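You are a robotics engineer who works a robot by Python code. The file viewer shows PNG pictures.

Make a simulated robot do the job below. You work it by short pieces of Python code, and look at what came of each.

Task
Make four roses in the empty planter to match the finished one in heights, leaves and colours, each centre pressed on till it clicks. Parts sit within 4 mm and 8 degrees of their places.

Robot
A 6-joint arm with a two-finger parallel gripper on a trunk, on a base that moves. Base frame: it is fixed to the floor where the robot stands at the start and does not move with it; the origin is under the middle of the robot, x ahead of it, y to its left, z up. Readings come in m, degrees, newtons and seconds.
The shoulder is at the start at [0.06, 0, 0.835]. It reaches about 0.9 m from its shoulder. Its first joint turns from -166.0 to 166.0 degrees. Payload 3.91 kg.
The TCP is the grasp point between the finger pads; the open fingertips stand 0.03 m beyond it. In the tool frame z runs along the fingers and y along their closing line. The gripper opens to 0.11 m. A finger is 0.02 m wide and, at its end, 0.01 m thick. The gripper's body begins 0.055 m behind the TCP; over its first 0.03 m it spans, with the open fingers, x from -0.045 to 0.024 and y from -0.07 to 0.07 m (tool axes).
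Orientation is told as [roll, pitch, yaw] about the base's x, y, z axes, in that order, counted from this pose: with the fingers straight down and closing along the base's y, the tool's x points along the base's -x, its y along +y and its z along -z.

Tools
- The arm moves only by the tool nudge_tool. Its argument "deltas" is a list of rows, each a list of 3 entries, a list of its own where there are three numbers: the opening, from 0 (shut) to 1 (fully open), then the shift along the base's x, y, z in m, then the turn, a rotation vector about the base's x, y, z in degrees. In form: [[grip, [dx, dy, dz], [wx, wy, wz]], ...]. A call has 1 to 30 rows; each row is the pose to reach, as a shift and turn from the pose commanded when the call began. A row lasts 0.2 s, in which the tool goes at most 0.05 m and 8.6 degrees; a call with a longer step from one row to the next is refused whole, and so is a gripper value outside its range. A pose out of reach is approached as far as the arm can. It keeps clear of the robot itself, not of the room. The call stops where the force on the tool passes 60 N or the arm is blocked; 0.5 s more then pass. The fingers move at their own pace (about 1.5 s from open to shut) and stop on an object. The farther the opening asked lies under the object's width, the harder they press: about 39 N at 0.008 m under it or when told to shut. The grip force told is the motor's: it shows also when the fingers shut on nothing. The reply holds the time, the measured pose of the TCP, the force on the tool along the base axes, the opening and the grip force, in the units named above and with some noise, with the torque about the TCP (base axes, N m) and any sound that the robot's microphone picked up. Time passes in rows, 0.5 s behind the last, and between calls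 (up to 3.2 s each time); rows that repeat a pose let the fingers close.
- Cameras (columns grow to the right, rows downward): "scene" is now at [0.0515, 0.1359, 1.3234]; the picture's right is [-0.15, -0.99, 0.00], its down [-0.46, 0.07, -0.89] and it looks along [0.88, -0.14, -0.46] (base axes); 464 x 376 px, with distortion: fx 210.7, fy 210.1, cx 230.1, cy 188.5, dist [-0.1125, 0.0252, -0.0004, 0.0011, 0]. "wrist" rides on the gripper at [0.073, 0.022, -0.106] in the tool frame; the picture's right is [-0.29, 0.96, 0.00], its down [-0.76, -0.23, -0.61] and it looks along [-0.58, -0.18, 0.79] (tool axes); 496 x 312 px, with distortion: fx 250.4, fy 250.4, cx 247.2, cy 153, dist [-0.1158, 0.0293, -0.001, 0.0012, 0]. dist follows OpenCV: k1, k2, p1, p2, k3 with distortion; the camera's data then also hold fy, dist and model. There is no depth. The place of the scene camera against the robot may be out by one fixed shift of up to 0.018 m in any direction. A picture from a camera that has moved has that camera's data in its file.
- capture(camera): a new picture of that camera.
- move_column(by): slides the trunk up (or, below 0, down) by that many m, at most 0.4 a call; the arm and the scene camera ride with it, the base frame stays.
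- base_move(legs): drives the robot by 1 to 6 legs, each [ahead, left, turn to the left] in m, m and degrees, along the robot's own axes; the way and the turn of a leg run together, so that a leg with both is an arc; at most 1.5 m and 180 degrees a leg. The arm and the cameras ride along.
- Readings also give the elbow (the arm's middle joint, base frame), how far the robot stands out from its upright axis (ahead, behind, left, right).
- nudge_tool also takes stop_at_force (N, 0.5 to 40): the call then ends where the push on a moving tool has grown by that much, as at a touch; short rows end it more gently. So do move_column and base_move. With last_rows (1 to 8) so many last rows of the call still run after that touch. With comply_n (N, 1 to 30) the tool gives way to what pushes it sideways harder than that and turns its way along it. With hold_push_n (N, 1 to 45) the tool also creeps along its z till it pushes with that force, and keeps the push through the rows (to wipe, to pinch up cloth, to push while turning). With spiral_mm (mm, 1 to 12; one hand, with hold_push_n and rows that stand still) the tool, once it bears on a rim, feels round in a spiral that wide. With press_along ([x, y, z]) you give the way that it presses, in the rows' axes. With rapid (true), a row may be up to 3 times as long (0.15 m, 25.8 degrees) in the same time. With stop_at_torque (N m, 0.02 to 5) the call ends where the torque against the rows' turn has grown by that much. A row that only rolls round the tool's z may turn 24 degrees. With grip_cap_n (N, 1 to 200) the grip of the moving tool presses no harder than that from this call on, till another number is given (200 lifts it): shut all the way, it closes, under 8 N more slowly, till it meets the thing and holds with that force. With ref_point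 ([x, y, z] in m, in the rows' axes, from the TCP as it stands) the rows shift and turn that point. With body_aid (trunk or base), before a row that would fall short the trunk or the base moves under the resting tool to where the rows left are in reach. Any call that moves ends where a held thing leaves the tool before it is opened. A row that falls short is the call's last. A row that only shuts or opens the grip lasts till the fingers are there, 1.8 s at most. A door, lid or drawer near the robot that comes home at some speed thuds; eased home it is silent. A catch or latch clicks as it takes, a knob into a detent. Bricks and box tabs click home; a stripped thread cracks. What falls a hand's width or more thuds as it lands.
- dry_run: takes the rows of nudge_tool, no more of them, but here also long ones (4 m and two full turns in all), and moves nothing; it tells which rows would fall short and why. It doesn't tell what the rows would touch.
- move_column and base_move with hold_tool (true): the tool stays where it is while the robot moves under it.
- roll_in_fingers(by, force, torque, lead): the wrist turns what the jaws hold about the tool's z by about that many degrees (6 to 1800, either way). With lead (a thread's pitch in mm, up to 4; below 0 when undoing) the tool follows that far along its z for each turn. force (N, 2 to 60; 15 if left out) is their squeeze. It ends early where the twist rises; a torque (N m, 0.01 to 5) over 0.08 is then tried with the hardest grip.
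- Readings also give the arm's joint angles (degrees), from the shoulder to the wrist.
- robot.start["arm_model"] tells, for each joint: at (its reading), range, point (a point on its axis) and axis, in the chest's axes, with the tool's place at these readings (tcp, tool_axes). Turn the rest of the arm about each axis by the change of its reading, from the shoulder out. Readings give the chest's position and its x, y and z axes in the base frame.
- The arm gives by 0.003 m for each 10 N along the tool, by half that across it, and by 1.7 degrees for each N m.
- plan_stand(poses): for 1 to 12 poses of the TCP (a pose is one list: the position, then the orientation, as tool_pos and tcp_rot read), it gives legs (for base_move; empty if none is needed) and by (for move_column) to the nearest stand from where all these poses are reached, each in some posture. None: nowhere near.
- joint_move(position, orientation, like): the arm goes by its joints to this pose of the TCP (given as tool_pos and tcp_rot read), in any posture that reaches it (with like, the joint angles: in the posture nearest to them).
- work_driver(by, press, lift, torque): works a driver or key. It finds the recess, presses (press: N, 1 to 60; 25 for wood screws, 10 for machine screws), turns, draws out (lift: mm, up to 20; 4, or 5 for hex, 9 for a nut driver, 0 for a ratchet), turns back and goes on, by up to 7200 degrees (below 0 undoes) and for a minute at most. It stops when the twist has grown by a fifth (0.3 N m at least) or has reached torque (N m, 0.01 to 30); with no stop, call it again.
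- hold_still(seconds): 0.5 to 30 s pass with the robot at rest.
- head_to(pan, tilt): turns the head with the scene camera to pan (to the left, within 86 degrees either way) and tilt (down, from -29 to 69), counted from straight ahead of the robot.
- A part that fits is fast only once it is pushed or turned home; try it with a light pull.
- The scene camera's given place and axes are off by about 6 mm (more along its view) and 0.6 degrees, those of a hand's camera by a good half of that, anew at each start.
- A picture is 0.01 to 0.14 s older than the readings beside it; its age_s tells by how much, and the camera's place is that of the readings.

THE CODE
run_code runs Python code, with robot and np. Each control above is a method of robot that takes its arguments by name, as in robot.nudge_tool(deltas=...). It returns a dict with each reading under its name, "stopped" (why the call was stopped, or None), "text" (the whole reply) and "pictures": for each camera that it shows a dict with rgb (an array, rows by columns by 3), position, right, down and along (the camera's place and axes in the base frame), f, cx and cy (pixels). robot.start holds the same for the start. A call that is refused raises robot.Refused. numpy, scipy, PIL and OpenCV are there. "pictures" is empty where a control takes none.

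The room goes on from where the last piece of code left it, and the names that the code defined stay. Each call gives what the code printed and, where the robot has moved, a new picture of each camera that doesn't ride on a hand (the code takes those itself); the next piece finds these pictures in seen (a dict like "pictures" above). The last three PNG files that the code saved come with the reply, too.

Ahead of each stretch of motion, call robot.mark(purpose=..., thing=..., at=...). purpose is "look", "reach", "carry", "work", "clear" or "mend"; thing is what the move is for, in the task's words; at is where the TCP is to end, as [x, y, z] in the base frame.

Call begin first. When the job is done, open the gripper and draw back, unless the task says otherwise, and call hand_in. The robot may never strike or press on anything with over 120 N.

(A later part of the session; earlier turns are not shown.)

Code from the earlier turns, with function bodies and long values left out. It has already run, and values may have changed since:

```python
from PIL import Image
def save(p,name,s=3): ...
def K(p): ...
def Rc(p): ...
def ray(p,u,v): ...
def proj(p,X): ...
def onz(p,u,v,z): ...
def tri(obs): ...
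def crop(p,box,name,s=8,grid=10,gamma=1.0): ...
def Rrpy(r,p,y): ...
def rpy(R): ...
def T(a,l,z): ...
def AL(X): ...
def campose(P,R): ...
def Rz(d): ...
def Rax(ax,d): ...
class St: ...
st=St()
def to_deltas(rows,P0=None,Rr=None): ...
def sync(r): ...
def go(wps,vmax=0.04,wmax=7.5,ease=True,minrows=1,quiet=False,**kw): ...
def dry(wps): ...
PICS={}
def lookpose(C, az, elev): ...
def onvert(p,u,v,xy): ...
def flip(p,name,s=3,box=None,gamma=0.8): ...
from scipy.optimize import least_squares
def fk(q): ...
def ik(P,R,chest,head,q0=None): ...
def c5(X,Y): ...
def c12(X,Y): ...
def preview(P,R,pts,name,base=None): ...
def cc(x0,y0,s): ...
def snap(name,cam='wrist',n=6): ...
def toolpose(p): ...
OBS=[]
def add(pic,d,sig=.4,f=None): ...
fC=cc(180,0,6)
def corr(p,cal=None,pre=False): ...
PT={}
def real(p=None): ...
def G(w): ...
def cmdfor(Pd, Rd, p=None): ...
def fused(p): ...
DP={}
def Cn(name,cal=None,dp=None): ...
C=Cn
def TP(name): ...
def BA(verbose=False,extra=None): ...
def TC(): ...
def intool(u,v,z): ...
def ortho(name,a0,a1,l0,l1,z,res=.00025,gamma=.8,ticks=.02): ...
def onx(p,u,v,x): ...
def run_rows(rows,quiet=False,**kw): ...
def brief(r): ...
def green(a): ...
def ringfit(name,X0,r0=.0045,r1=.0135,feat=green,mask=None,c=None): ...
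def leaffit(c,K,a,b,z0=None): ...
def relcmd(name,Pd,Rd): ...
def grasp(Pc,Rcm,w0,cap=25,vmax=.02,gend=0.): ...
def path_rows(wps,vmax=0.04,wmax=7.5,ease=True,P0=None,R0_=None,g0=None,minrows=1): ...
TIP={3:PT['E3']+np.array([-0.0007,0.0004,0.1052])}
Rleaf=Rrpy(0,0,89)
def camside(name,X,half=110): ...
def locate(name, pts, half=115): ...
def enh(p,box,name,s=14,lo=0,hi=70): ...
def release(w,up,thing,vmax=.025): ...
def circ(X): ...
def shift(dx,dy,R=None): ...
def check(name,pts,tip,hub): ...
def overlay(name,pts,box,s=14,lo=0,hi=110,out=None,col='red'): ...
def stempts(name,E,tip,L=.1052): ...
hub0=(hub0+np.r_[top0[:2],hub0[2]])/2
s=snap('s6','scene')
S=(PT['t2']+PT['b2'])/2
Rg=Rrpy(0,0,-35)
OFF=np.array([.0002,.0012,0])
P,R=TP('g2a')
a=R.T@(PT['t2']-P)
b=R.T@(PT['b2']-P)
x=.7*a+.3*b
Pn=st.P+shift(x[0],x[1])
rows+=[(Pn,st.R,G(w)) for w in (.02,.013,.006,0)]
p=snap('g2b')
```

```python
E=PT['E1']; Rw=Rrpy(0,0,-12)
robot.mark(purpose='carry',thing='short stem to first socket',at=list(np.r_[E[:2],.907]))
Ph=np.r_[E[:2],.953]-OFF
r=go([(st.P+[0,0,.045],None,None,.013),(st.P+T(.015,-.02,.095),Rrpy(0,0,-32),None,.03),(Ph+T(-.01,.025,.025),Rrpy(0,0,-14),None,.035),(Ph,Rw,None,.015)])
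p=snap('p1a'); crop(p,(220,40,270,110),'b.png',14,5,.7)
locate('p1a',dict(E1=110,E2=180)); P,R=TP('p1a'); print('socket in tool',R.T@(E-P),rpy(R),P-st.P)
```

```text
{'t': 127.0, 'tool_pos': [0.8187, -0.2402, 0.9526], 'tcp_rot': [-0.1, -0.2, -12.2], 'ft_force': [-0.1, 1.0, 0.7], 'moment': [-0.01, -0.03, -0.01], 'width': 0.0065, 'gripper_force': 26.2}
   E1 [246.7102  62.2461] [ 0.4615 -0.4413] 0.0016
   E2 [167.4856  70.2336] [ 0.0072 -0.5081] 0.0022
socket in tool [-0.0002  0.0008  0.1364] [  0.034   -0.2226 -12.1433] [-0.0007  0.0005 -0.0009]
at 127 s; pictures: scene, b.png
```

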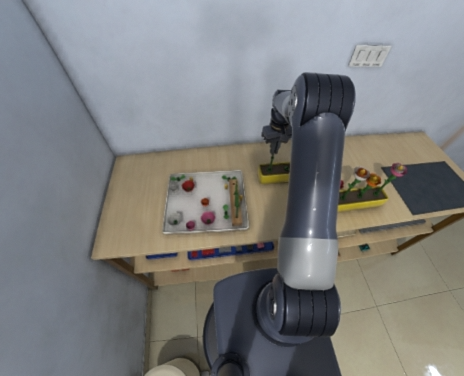

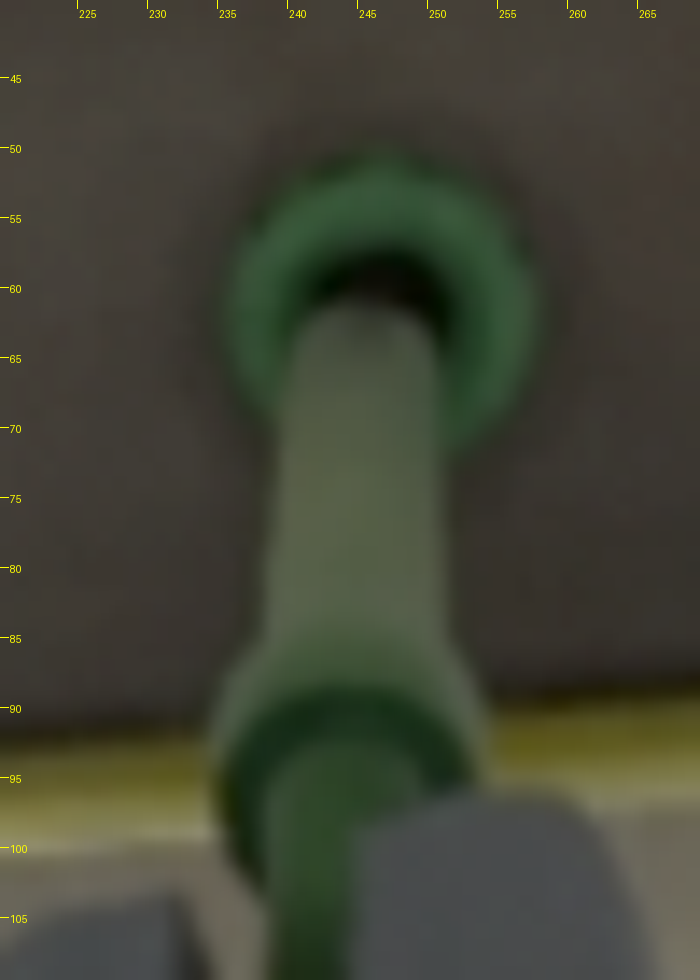

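```python
Pn=st.P+shift(-.0001,.0006)
r=go([(Pn-[0,0,.004],None,None),(np.r_[Pn[:2],.902],None,None)],vmax=.005,ease=False,stop_at_force=6)
ims=[crop(PICS['i1a'],(50,45,150,120),None,8,5,.7),crop(PICS['o1a'],(70,25,160,110),None,7,5,.7)]
im=Image.new('RGB',(1440,600)); x=0
for q in ims: im.paste(q,(x,0)); x+=q.width+5
im.save('a.png')
crop(PICS['i1a'],(300,10,470,100),'b.png',8,5,.7)
```

```text
{'t': 129.9, 'tool_pos': [0.8217, -0.2375, 0.9069], 'tcp_rot': [-0.2, -0.2, -12.2], 'ft_force': [0.7, -0.1, 0.0], 'moment': [-0.04, 0.0, -0.02], 'width': 0.0065, 'gripper_force': 25.8}
   ["stopped in row 11: the force on the tool changed by as much as was asked; the commanded pose now lies on the row's line, as far along as the tool got"]
at 130 s; pictures: scene, a.png, b.png
```

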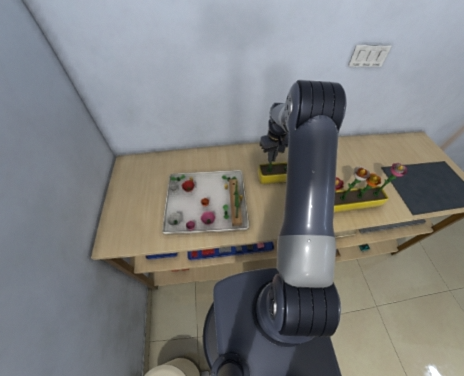

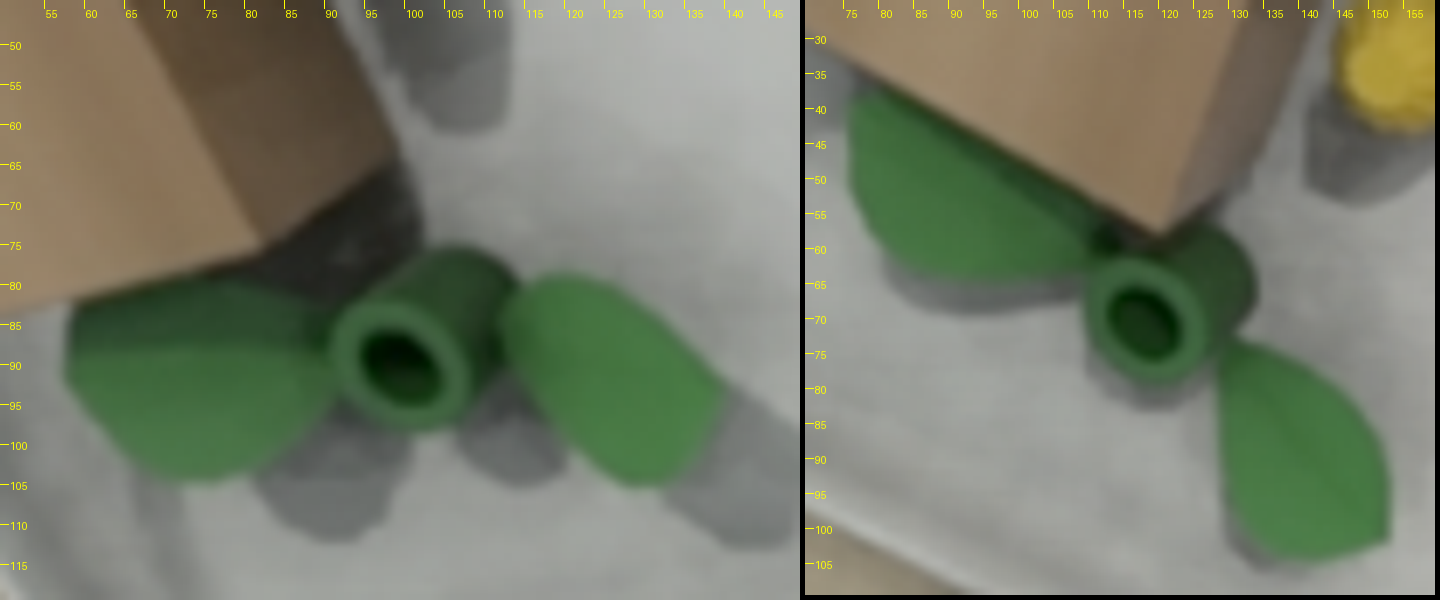

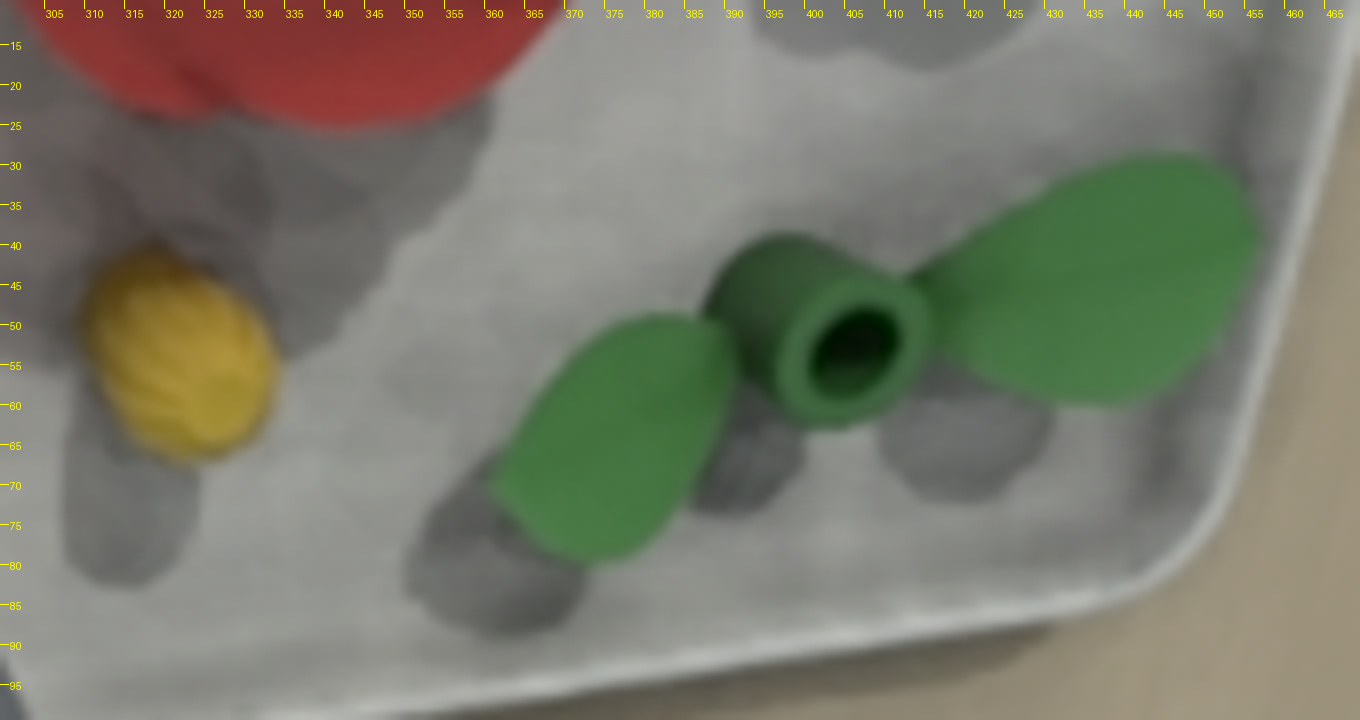

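```python
add('i1a',dict(hc=(82,75.8)),.5); add('o1a',dict(hc=(120.2,58)),.5); add('g3a',dict(hc=(234.5,83)),.5); add('g2a',dict(hc=(261.5,127.3)),.7); add('mC',dict(hc=fC(172,580)),.6)
BA()
for n in ('hc','k_lfFR','k_lfFL'): print(n,AL(PT[n]),[(o[0],(proj(C(o[0]),PT[n])-o[2:4]).round(1).tolist()) for o in OBS if o[1]==n])
print('holder bottom',onvert(C('i1a'),99.3,64,PT['hc']))
K=None
def K(p): return np.array([[p['f'],0,p['cx']],[0,p.get('fy',p['f']),p['cy']],[0,0,1.]])
print('FL',leaffit(C('i1a'),PT['k_lfFL'],(457.3,39.5),(360.5,69.8)))
print('FR',leaffit(C('i1a'),PT['k_lfFR'],(140,94),(57.5,88.5)))
# far rim of the tray: two views at several heights
for z in (.768,.772,.776):
    print(z,[AL(onz(C('i1a'),u,v,z))[:2] for u,v in [(350,97.6),(420,87.5),(140,134)]],[AL(onz(C('o1a'),u,v,z))[:2] for u,v in [(100,110.5),(190,158)]],[AL(onz(C('c1a'),u,v,z))[:2] for u,v in [(50,218)]])
ortho('i1a',.82,.92,.45,.60,.7775,.00012,ticks=.01).save('a.png')
```

```text
rms 2.584 w [ 0.1712 -0.3762 -0.0318] [ 4.3298  2.2504 -2.1887] sd [0.099  0.0753 0.0744] [0.2629 0.4463 0.6641] fing [-0.207   0.8047 -0.1173]
hc [0.8322 0.3008 0.7906] [('i1a', [-0.1, -0.3]), ('o1a', [-0.5, -0.3]), ('g3a', [-0.6, 0.4]), ('g2a', [29.9, -10.7]), ('mC', [-1.0, 0.2])]
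k_lfFR [0.8485 0.2988 0.7786] [('mC', [0.1, 0.2]), ('g3a', [-0.0, -0.1]), ('s3', [0.6, -0.1]), ('g3d', [-0.0, 0.0]), ('o1a', [0.1, -0.0]), ('i1a', [-0.0, 0.1])]
k_lfFL [0.8779 0.5327 0.7753] [('mC', [0.1, 0.0]), ('s3', [-0.3, 0.1]), ('i1a', [-0.0, 0.0])]
holder bottom (array([ 0.8828, -0.0637,  0.7646]), np.float64(0.00028955218484461395))
FL (np.float64(72.40408123724899), np.float64(0.03535626606749133), np.float64(0.0036718183532289395), array([ 0.4768, -0.7303,  0.4598, -0.9233]))
FR (np.float64(46.37556937650282), np.float64(0.03410718784663701), np.float64(0.002714544613929948), array([0.024 , 0.0316, 0.0267, 0.0265]))
0.768 [array([0.9097, 0.4925]), array([0.9134, 0.5519]), array([0.9004, 0.3038])] [array([0.901 , 0.2896]), array([0.909 , 0.3838])] [array([0.9068, 0.284 ])]
0.772 [array([0.9075, 0.4912]), array([0.9111, 0.5494]), array([0.8984, 0.3065])] [array([0.8978, 0.2909]), array([0.9056, 0.3832])] [array([0.9022, 0.2903])]
0.776 [array([0.9052, 0.49  ]), array([0.9088, 0.5469]), array([0.8963, 0.3092])] [array([0.8946, 0.2922]), array([0.9022, 0.3826])] [array([0.8976, 0.2966])]
at 130 s; pictures: a.png
```

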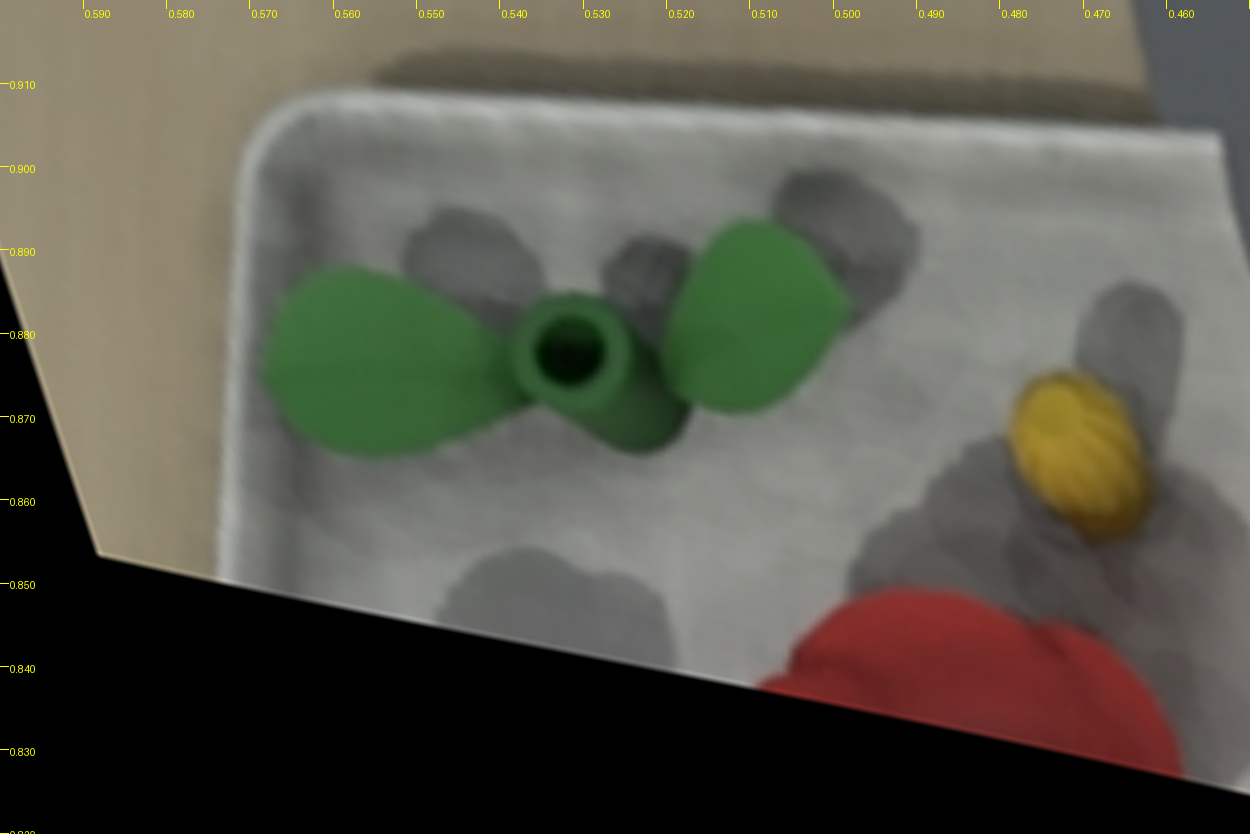

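```python
OBS[:]=[o for o in OBS if not (o[0]=='g2a' and o[1]=='hc')]
BA()
r=release(.028,.058,'short stem')
p=snap('r1a'); locate('r1a',dict(E1=115,E2=180))
TIP[1]=PT['E1']+np.array([0,0,.1056])
overlay('r1a',stempts('r1a',PT['E1'],TIP[1]),(228,40,262,115),12,out='a.png')
H=onz(C('i1a'),406.2,52.5,.7778); Rl=Rrpy(0,0,72.5)
wps=[(T(.86,.30,.96),Rrpy(0,0,25),None),(np.r_[H[:2],.885]-OFF+T(0,-.015,0),Rrpy(0,0,68),None),(np.r_[H[:2],.835]-OFF,Rl,None,.02)]
print(dry(wps+[(np.r_[H[:2],.796],Rl,None)]))
```

```text
rms 0.501 w [ 0.1403 -0.3729 -0.0317] [ 4.3238  2.1483 -2.0779] sd [0.0988 0.0752 0.0743] [0.2626 0.4452 0.6635] fing [-0.2127  0.7764 -0.1147]
{'t': 131.7, 'tool_pos': [0.8195, -0.2384, 0.9655], 'tcp_rot': [-0.2, -0.2, -12.2], 'ft_force': [0.1, 0.1, -0.1], 'moment': [0.0, 0.01, 0.0], 'width': 0.0282, 'gripper_force': 0.1}
   E1 [245.5435  60.0624] [ 2.3864 -1.1466] 0.0021
   E2 [169.526  67.918] [ 1.9384 -1.6629] 0.0027
every row is in reach
at 132 s; pictures: scene, a.png
```

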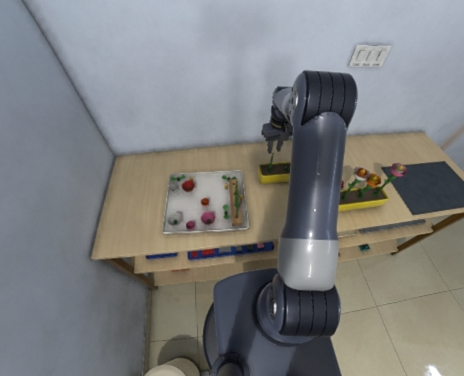

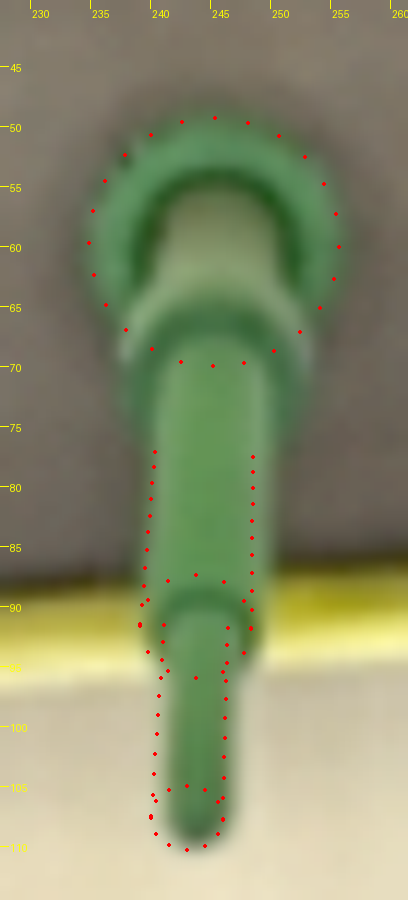

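```python
def locate(name,pts,quiet=False):
    ob=[]
    for n,hf in pts.items():
        uv,d,fn=ringfit(name,PT[n],r0=.0075,mask=None if hf>=180 else camside(name,PT[n],hf))
        if not quiet: print('  ',n,uv,d,round(fn,4))
        if fn<.05: ob.append((n,uv))
    def f(x): return np.r_[np.concatenate([(proj(Cn(name,None,x),PT[n])-uv)/.15 for n,uv in ob]),x/[.0015,.0015,.0006]]
    s=least_squares(f,np.zeros(3),x_scale=.001); DP[name]=s.x; return ob
locate('r1a',dict(E1=115,E2=180))
TIP[1]=onz(C('r1a'),244.0,108.3,PT['E1'][2]+.1056); print(TIP[1]-PT['E1'])
robot.mark(purpose='reach',thing='leaf pair',at=list(np.r_[H[:2],.797]))
r=go(wps)
p=snap('l2a'); crop(p,(170,30,320,160),'a.png',8,5,.7); print(TP('l2a')[0]-st.P, proj(C('l2a'),H),st.last['joint angles'])
```

```text
E1 [245.5452  60.065 ] [0.2596 0.1095] 0.0021
   E2 [169.5221  67.915 ] [-0.1162 -0.2286] 0.0027
[0.0006 0.0003 0.1056]
{'t': 135.5, 'tool_pos': [1.0182, 0.1285, 0.8355], 'tcp_rot': [-0.3, -0.4, 72.7], 'ft_force': [-0.1, -0.6, 0.2], 'moment': [0.02, 0.01, 0.03], 'width': 0.0282, 'gripper_force': 0.0}
[0.0002 0.0007 0.0004] [244.8934  95.8832] [-27.7, 82.4, 0.0, 25.4, 0.3, 71.8, -69.1]
at 135 s; pictures: scene, a.png
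```

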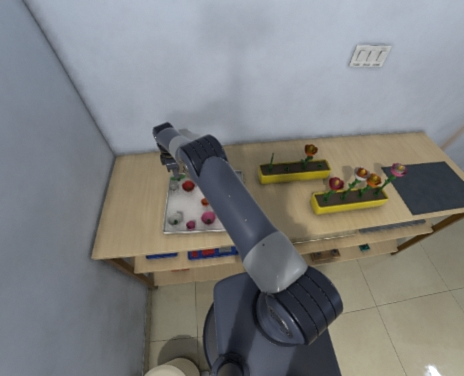

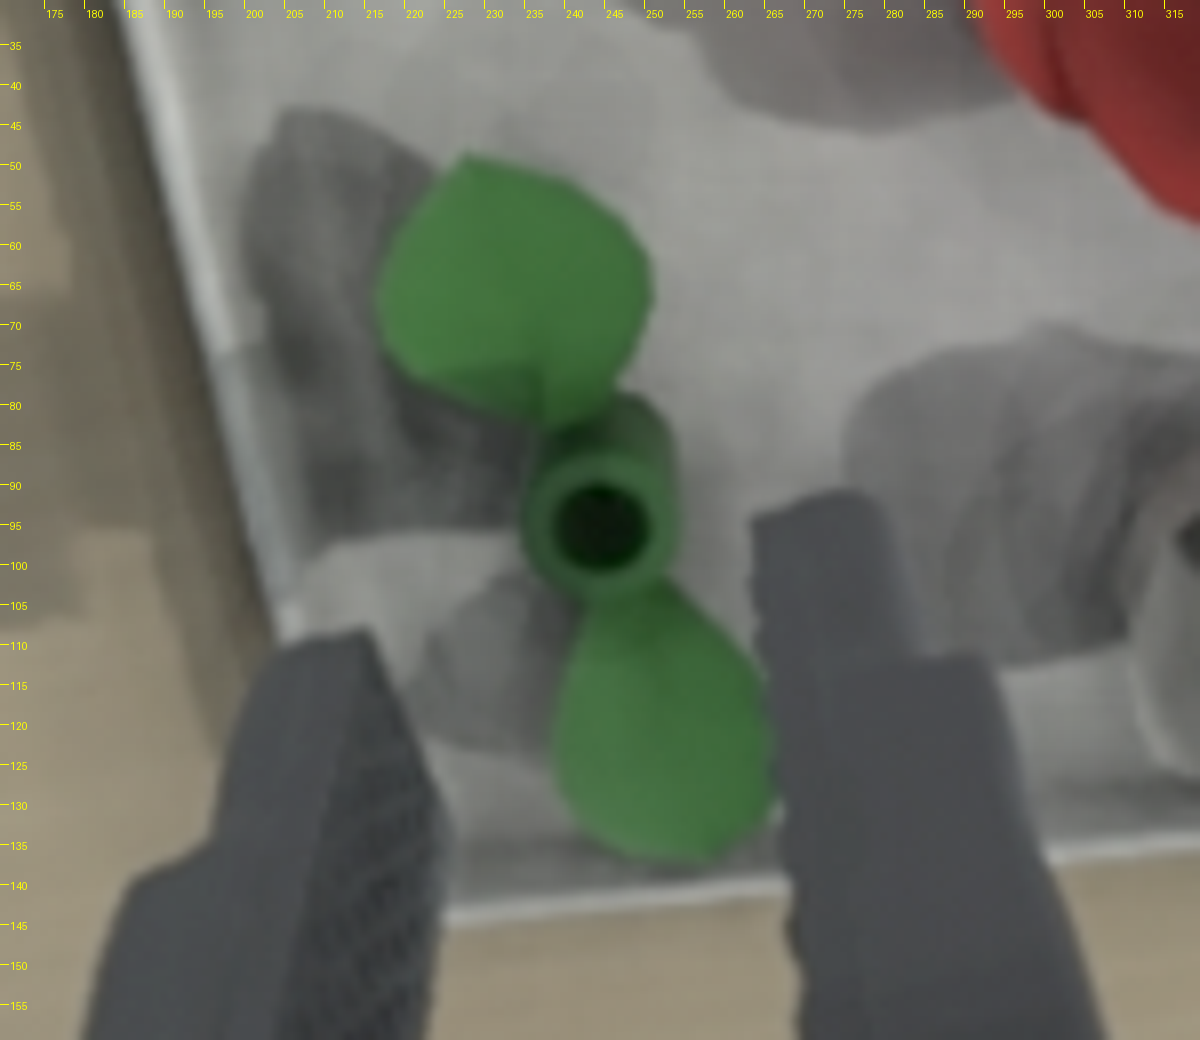

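```python
add('l2a',dict(k_lfFL=(244.7,95.4)),.25); BA(); K2=PT['k_lfFL']; print(AL(K2))
P,R=TP('l2a'); x=R.T@(K2-P); print(x,leaffit(C('l2a'),K2,(258.5,136.8),(227.7,48.3)))
for uv in [(199,85),(202.5,85),(206,85)]: print(R.T@(onz(C('l2a'),*uv,.774)-P))
Pn=st.P+shift(x[0],x[1]+.0007); Pn[2]=K2[2]+.0195
r=go([(Pn+[0,0,.014],None,None)],vmax=.014,ease=False,quiet=True)
r=go([(Pn,None,None)],vmax=.005,ease=False,stop_at_force=4)
p=snap('l2b'); crop(p,(170,50,310,190),'a.png',7,5,.7); print(TP('l2b')[0])
```

```text
rms 0.498 w [ 0.1288 -0.3691 -0.04  ] [ 4.3103  2.1055 -2.0165] sd [0.0964 0.0725 0.0727] [0.2564 0.4377 0.644 ] fing [-0.2149  0.7616 -0.11  ]
[0.8771 0.5315 0.7766]
[-0.0003  0.      0.0588] (np.float64(72.9977652639602), np.float64(0.035536303684525206), np.float64(0.0027737039700957977), array([-0.1132, -0.0091, -0.0916,  0.0001]))
[ 0.016  -0.0292  0.0614]
[ 0.0152 -0.0268  0.0614]
[ 0.0145 -0.0244  0.0614]
{'t': 138.1, 'tool_pos': [1.0173, 0.1284, 0.7971], 'tcp_rot': [-0.1, -0.2, 72.4], 'ft_force': [-0.9, 0.2, 0.9], 'moment': [-0.05, -0.01, 0.0], 'width': 0.0282, 'gripper_force': 0.0}
[1.0161 0.1284 0.7962]
at 138 s; pictures: scene, a.png
```

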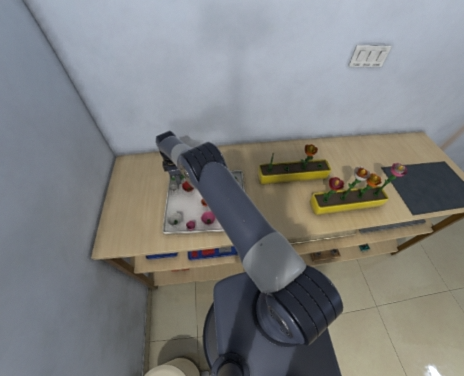

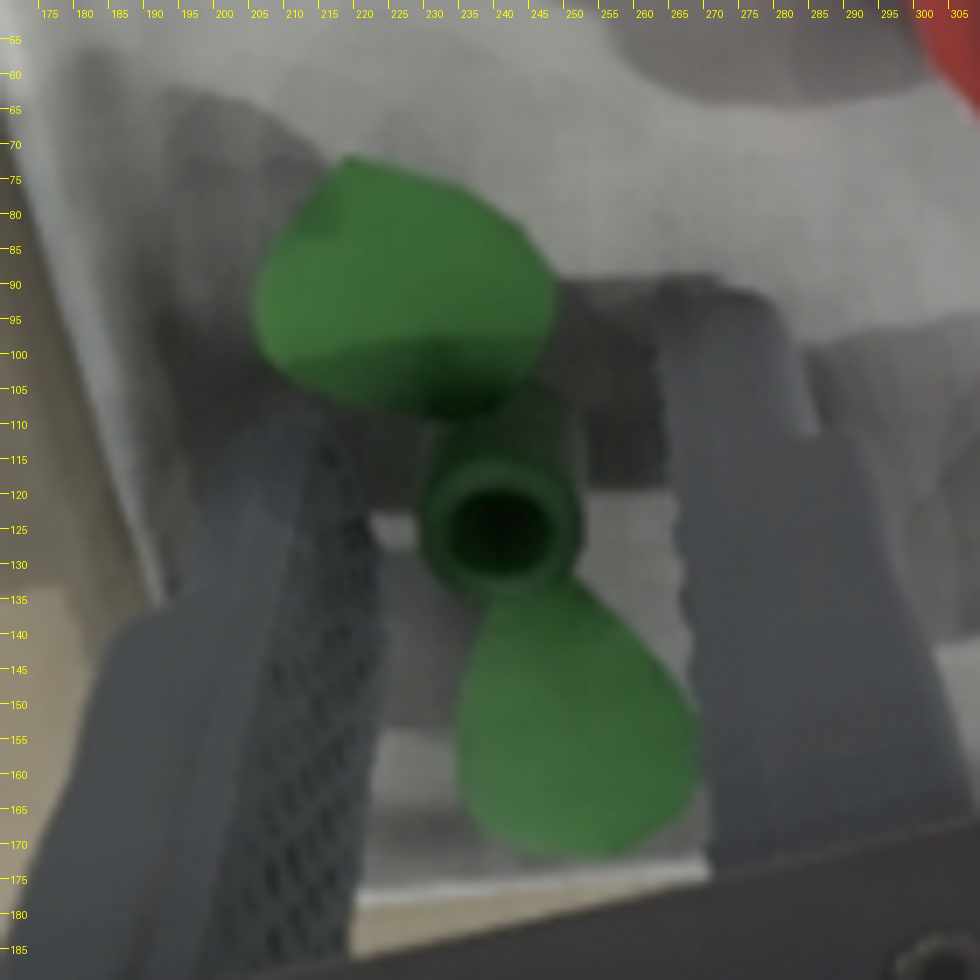

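```python
x=intool(241.0,125.5,.0192); print(x)
Pn=st.P+shift(-.0005,-.0013)
rows=[(Pn,st.R,G(w)) for w in (.024,.020,.0165,.013,.009)]
r=run_rows(rows,grip_cap_n=6)
p=snap('l2c'); crop(p,(190,60,290,180),'a.png',8,5,.55); print(TP('l2c')[0])
```

```text
[-0.0011 -0.0018  0.0192]
{'t': 139.7, 'tool_pos': [1.018, 0.1286, 0.7954], 'tcp_rot': [-0.2, -0.1, 72.4], 'ft_force': [0.7, 0.1, 0.7], 'moment': [0.01, 0.02, 0.01], 'width': 0.014, 'gripper_force': 5.6}
   ['mean force: [0.09, 0.1, 0.4]']
[1.0172 0.1288 0.7951]
at 140 s; pictures: scene, a.png
```

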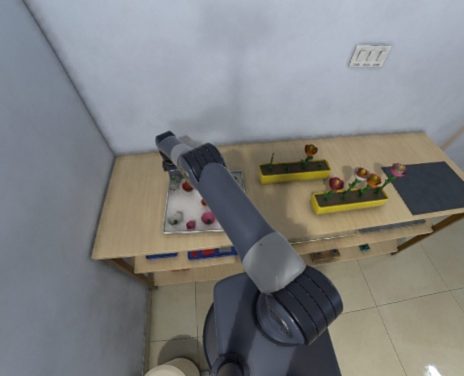

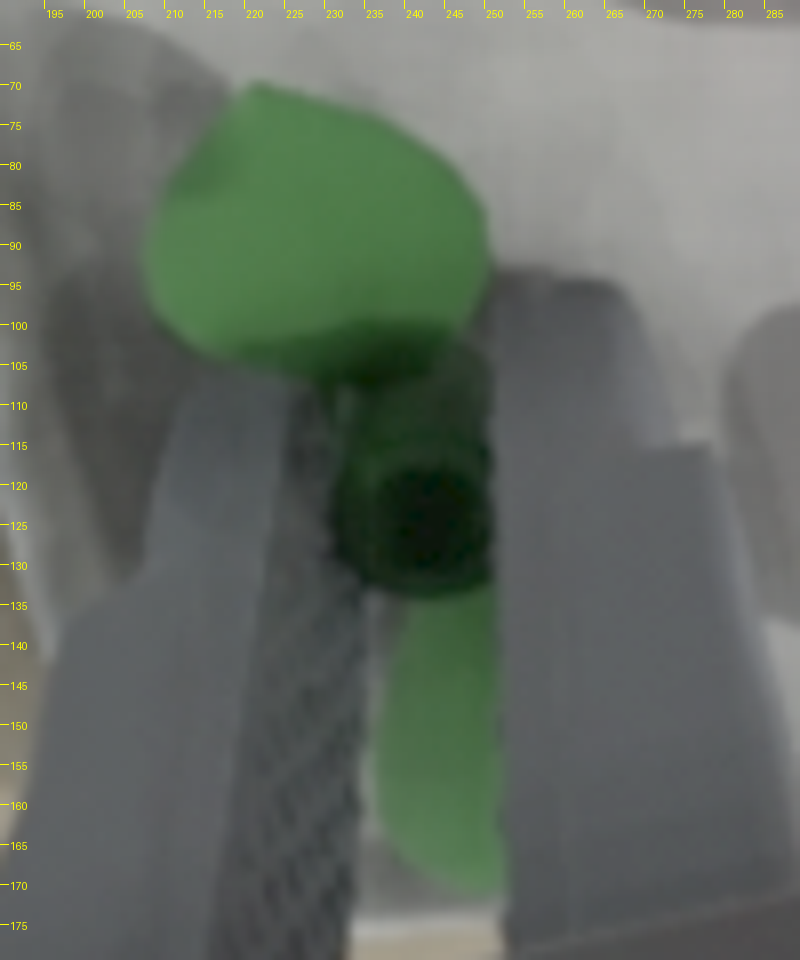

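```python
hub0=intool(243.1,123.5,.0186); print(hub0)
OFFL=np.array([.0004,.0014,-.0002])
Ph=np.r_[TIP[1][:2],.9605]-Rleaf@np.r_[hub0[:2],0]-OFFL
robot.mark(purpose='carry',thing='leaf pair onto first stem',at=list(np.r_[TIP[1][:2],.884]))
r=go([(st.P+[0,0,.05],None,None,.022),(T(.86,.38,.95),Rrpy(0,0,79),None),(Ph+T(0,.05,.025),Rrpy(0,0,88),None),(Ph+[0,0,.008],Rleaf,None,.025),(Ph,Rleaf,None,.012)])
t=check('l2d',dict(E1=112),TIP[1],hub0)
overlay('l2d',stempts('l2d',PT['E1'],TIP[1]),(205,40,275,150),9,out='a.png')
```

```text
[ 0.0002 -0.0001  0.0186]
{'t': 143.8, 'tool_pos': [0.8198, -0.2395, 0.9605], 'tcp_rot': [0.0, -0.3, 88.7], 'ft_force': [-0.3, 0.0, -0.6], 'moment': [-0.01, 0.0, 0.0], 'width': 0.014, 'gripper_force': 5.7}
   E1 [244.3747  59.7979] [ 0.4997 -0.3166] 0.0013
tip in tool [-0.7008 -2.0278 39.1145] off [-0.8904 -1.9092] [ 0.0455 -0.2738 88.7467] real-cmd [-1.5005  0.3645 -0.1287]
at 144 s; pictures: scene, a.png
```

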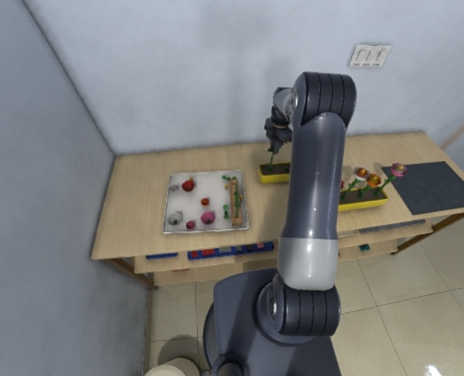

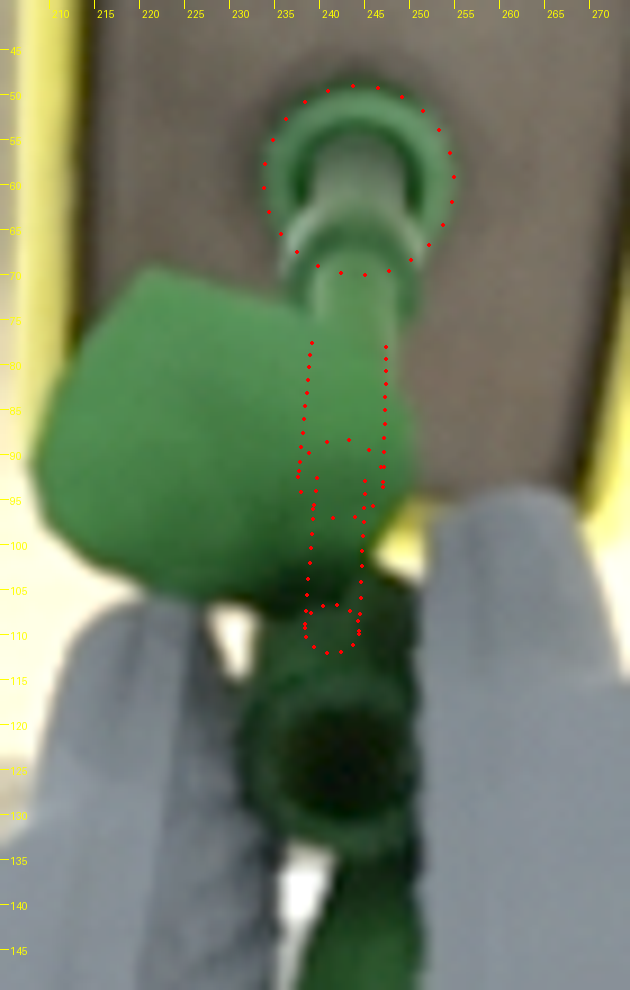

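```python
Pn=st.P+shift(-.0004,-.0009)
r=go([(Pn-[0,0,.002],None,None,.002),(np.r_[Pn[:2],.9325],None,None,.005)],ease=False,stop_at_force=4)
t=check('l2e',dict(E1=100),TIP[1],hub0)
im1=overlay('l2e',stempts('l2e',PT['E1'],TIP[1]),(215,50,270,150),10); im2=overlay('l2e',stempts('l2e',PT['E1'],TIP[1])[-24:-12],(225,100,260,150),20,0,50)
im=Image.new('RGB',(1260,1000)); im.paste(im1,(0,0)); im.paste(im2,(560,0)); im.save('a.png')
```

```text
{'t': 145.8, 'tool_pos': [0.8201, -0.2387, 0.9325], 'tcp_rot': [0.0, -0.3, 88.7], 'ft_force': [-0.1, -0.7, -0.4], 'moment': [0.02, -0.01, 0.0], 'width': 0.014, 'gripper_force': 5.7}
   E1 [244.7226  68.3902] [ 0.6841 -1.3059] 0.0018
tip in tool [-0.0596 -1.0846  9.9592] off [-0.2493 -0.966 ] [-0.0077 -0.259  88.7958] real-cmd [-1.4794  0.7423 -1.0823]
at 146 s; pictures: scene, a.png
```

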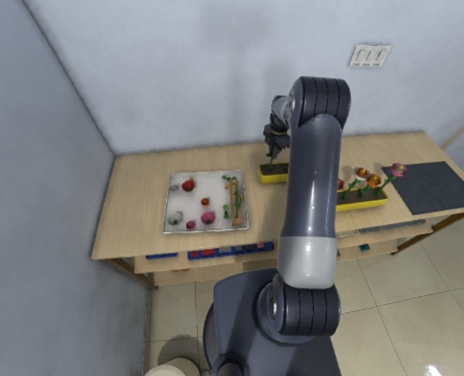

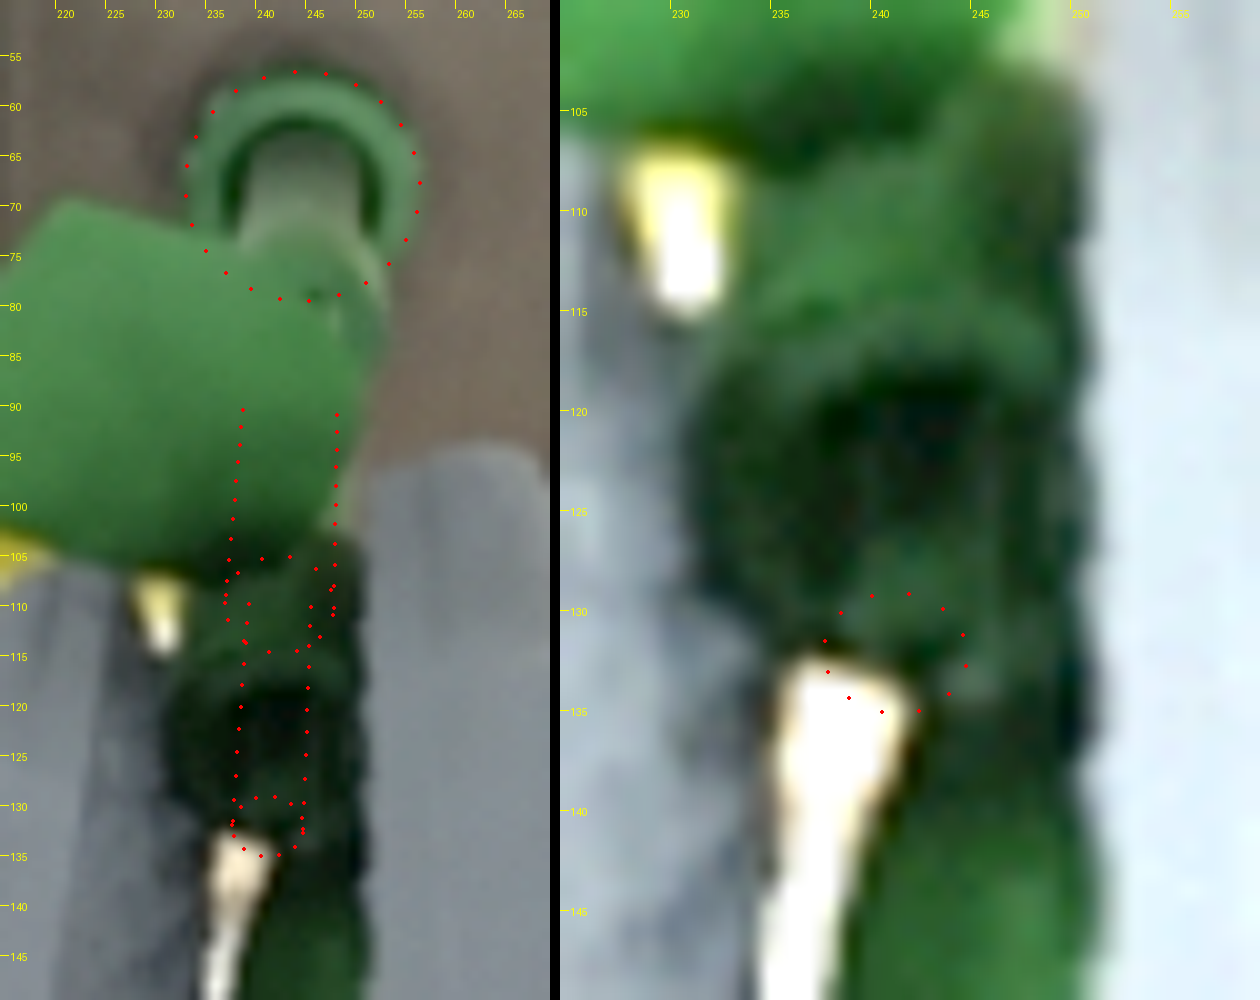

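```python
Pn=st.P+shift(-.0001,-.0003)
r=go([(np.r_[Pn[:2],.931],None,None,.0015),(np.r_[Pn[:2],.924],None,None,.0025),(np.r_[Pn[:2],.880],None,None,.005)],ease=False,stop_at_force=4)
p=snap('l2f'); crop(p,(205,60,285,190),'a.png',7,5,.55)
```

```text
{'t': 149.1, 'tool_pos': [0.8213, -0.237, 0.8833], 'tcp_rot': [0.0, -0.2, 88.7], 'ft_force': [-0.5, 0.5, 1.4], 'moment': [0.02, 0.02, -0.02], 'width': 0.014, 'gripper_force': 5.9}
   ["stopped in row 13: the force on the tool changed by as much as was asked; the commanded pose now lies on the row's line, as far along as the tool got"]
at 149 s; pictures: scene, a.png
```

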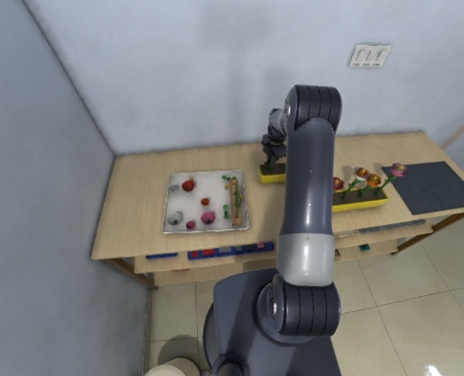

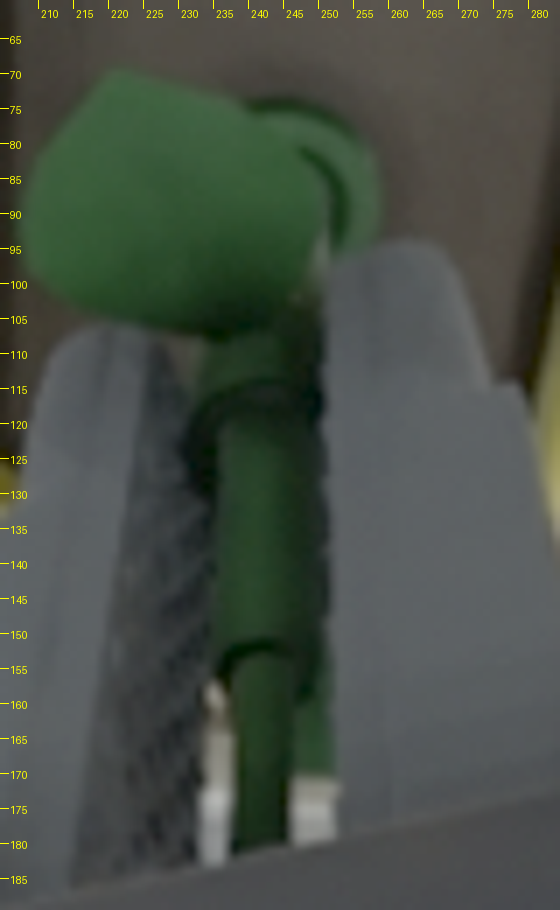

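```python
r=release(.036,.082,'leaf pair')
p=snap('r1b')
crop(p,(215,20,285,125),'a.png',9,5,.6)
H=onz(C('c1a'),164.8,147.6,.772); print(AL(H))
ims=[ortho(k,.785,.865,.44,.53,.795,.00018,ticks=.01) for k in ('c1a','l2a','i1a')]
im=Image.new('RGB',(1515,450)); [im.paste(x,(505*i,0)) for i,x in enumerate(ims)]; im.save('b.png')
crop(p,(0,0,496,312),'c.png',2,20,.7)
```

```text
{'t': 151.9, 'tool_pos': [0.8196, -0.2367, 0.9635], 'tcp_rot': [0.1, -0.3, 88.7], 'ft_force': [0.8, 0.5, -0.2], 'moment': [0.04, -0.01, 0.0], 'width': 0.0358, 'gripper_force': 0.0}
[0.8161 0.4809 0.772 ]
at 152 s; pictures: scene, a.png, b.png, c.png
```

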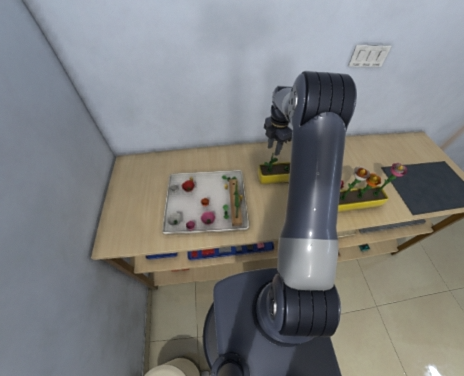

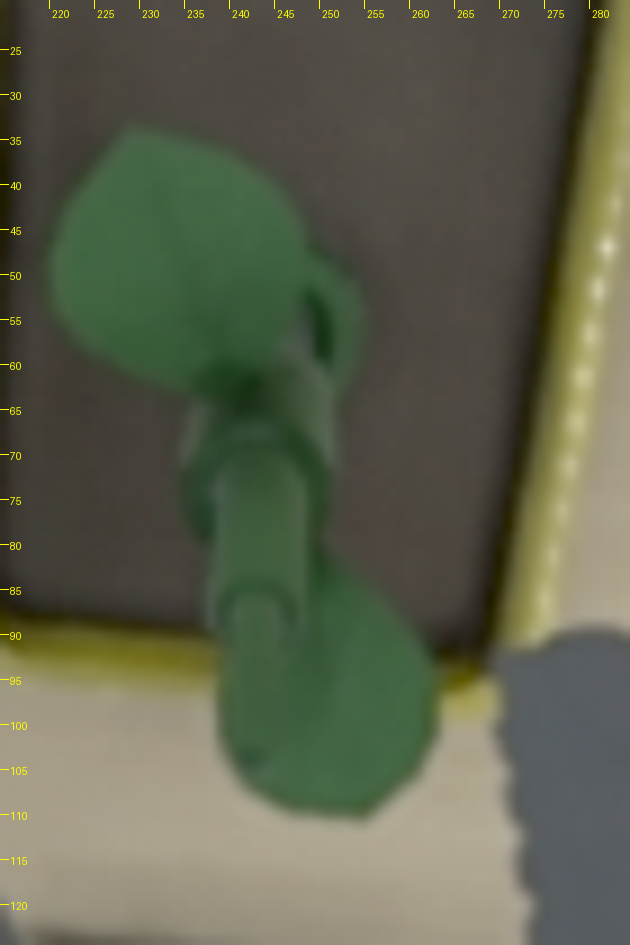

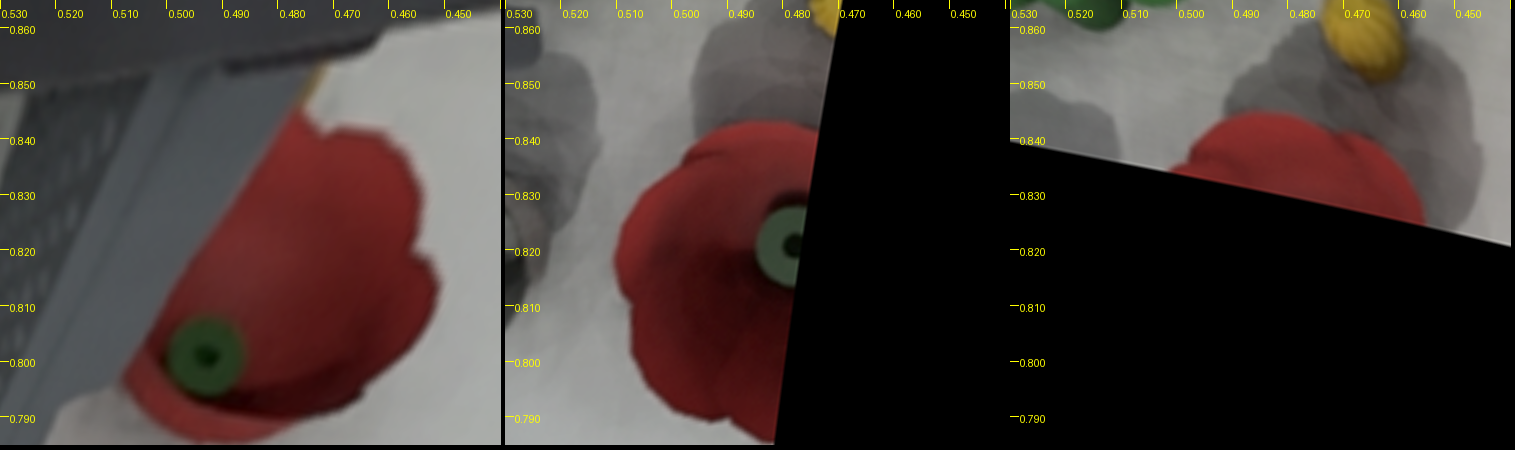

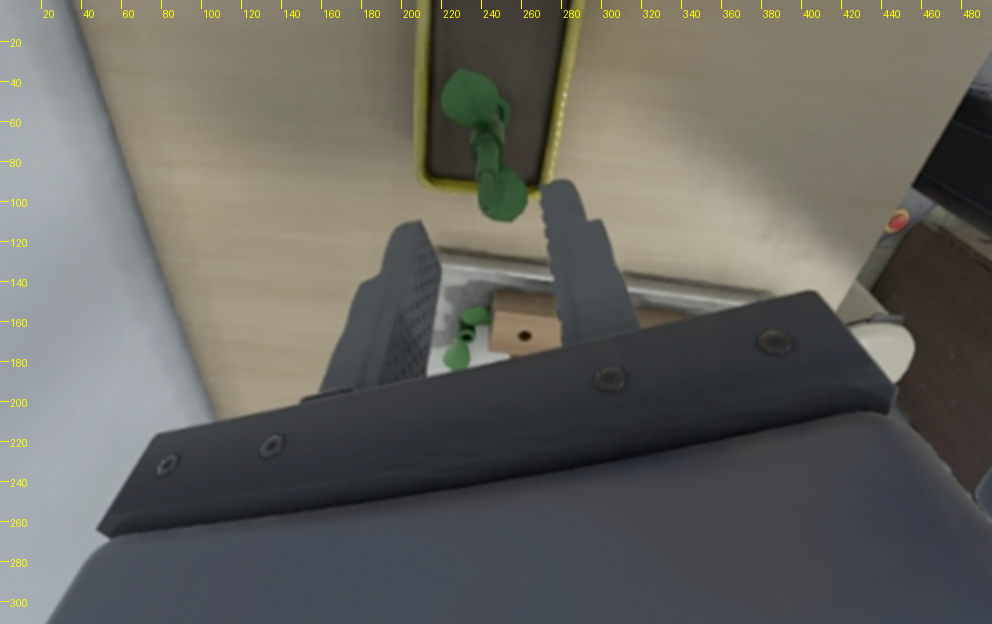

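```python
def sector(name,X,ang,half):
    d=C(name)['position']-X; a=np.arctan2(d[1],d[0])+np.radians(ang)
    return lambda th: np.abs((th-a+np.pi)%(2*np.pi)-np.pi)<np.radians(half)
c=C('r1b'); e=onz(c,254.9,56,PT['E1'][2])-PT['E1']; rt=c['right']; print('ring edge',e@rt, 'pin',(onz(c,242.3,103.5,PT['E1'][2]+.1056)-PT['E1'])@rt, 'ref edge',(onz(C('r3b'),256.1,58,PT['E3'][2])-PT['E3'])@rt)
Ro_=Rrpy(0,0,16)
robot.mark(purpose='reach',thing='red outer petals',at=list(np.r_[H[:2],.812]))
r=go([(T(.835,.30,.97),Rrpy(0,0,48),G(.07)),(np.r_[H[:2],.905]-OFF+T(0,-.015,0),Rrpy(0,0,19),None),(np.r_[H[:2],.85]-OFF,Ro_,None,.02)])
p=snap('o2a'); crop(p,(0,0,496,312),'c.png',3,20,.8); crop(p,(180,40,310,170),'a.png',7,5,.7); print(TP('o2a')[0]-st.P,proj(C('o2a'),H))
```

```text
ring edge 0.009253081480711944 pin -0.001723101873154656 ref edge 0.010913597902373331
{'t': 155.8, 'tool_pos': [0.9411, 0.108, 0.8472], 'tcp_rot': [-0.2, -0.1, 16.1], 'ft_force': [-0.1, -0.2, 0.0], 'moment': [0.0, -0.01, 0.01], 'width': 0.0699, 'gripper_force': 0.0}
[ 0.0002  0.0016 -0.0027] [244.4596  85.831 ]
at 156 s; pictures: scene, c.png, a.png
```

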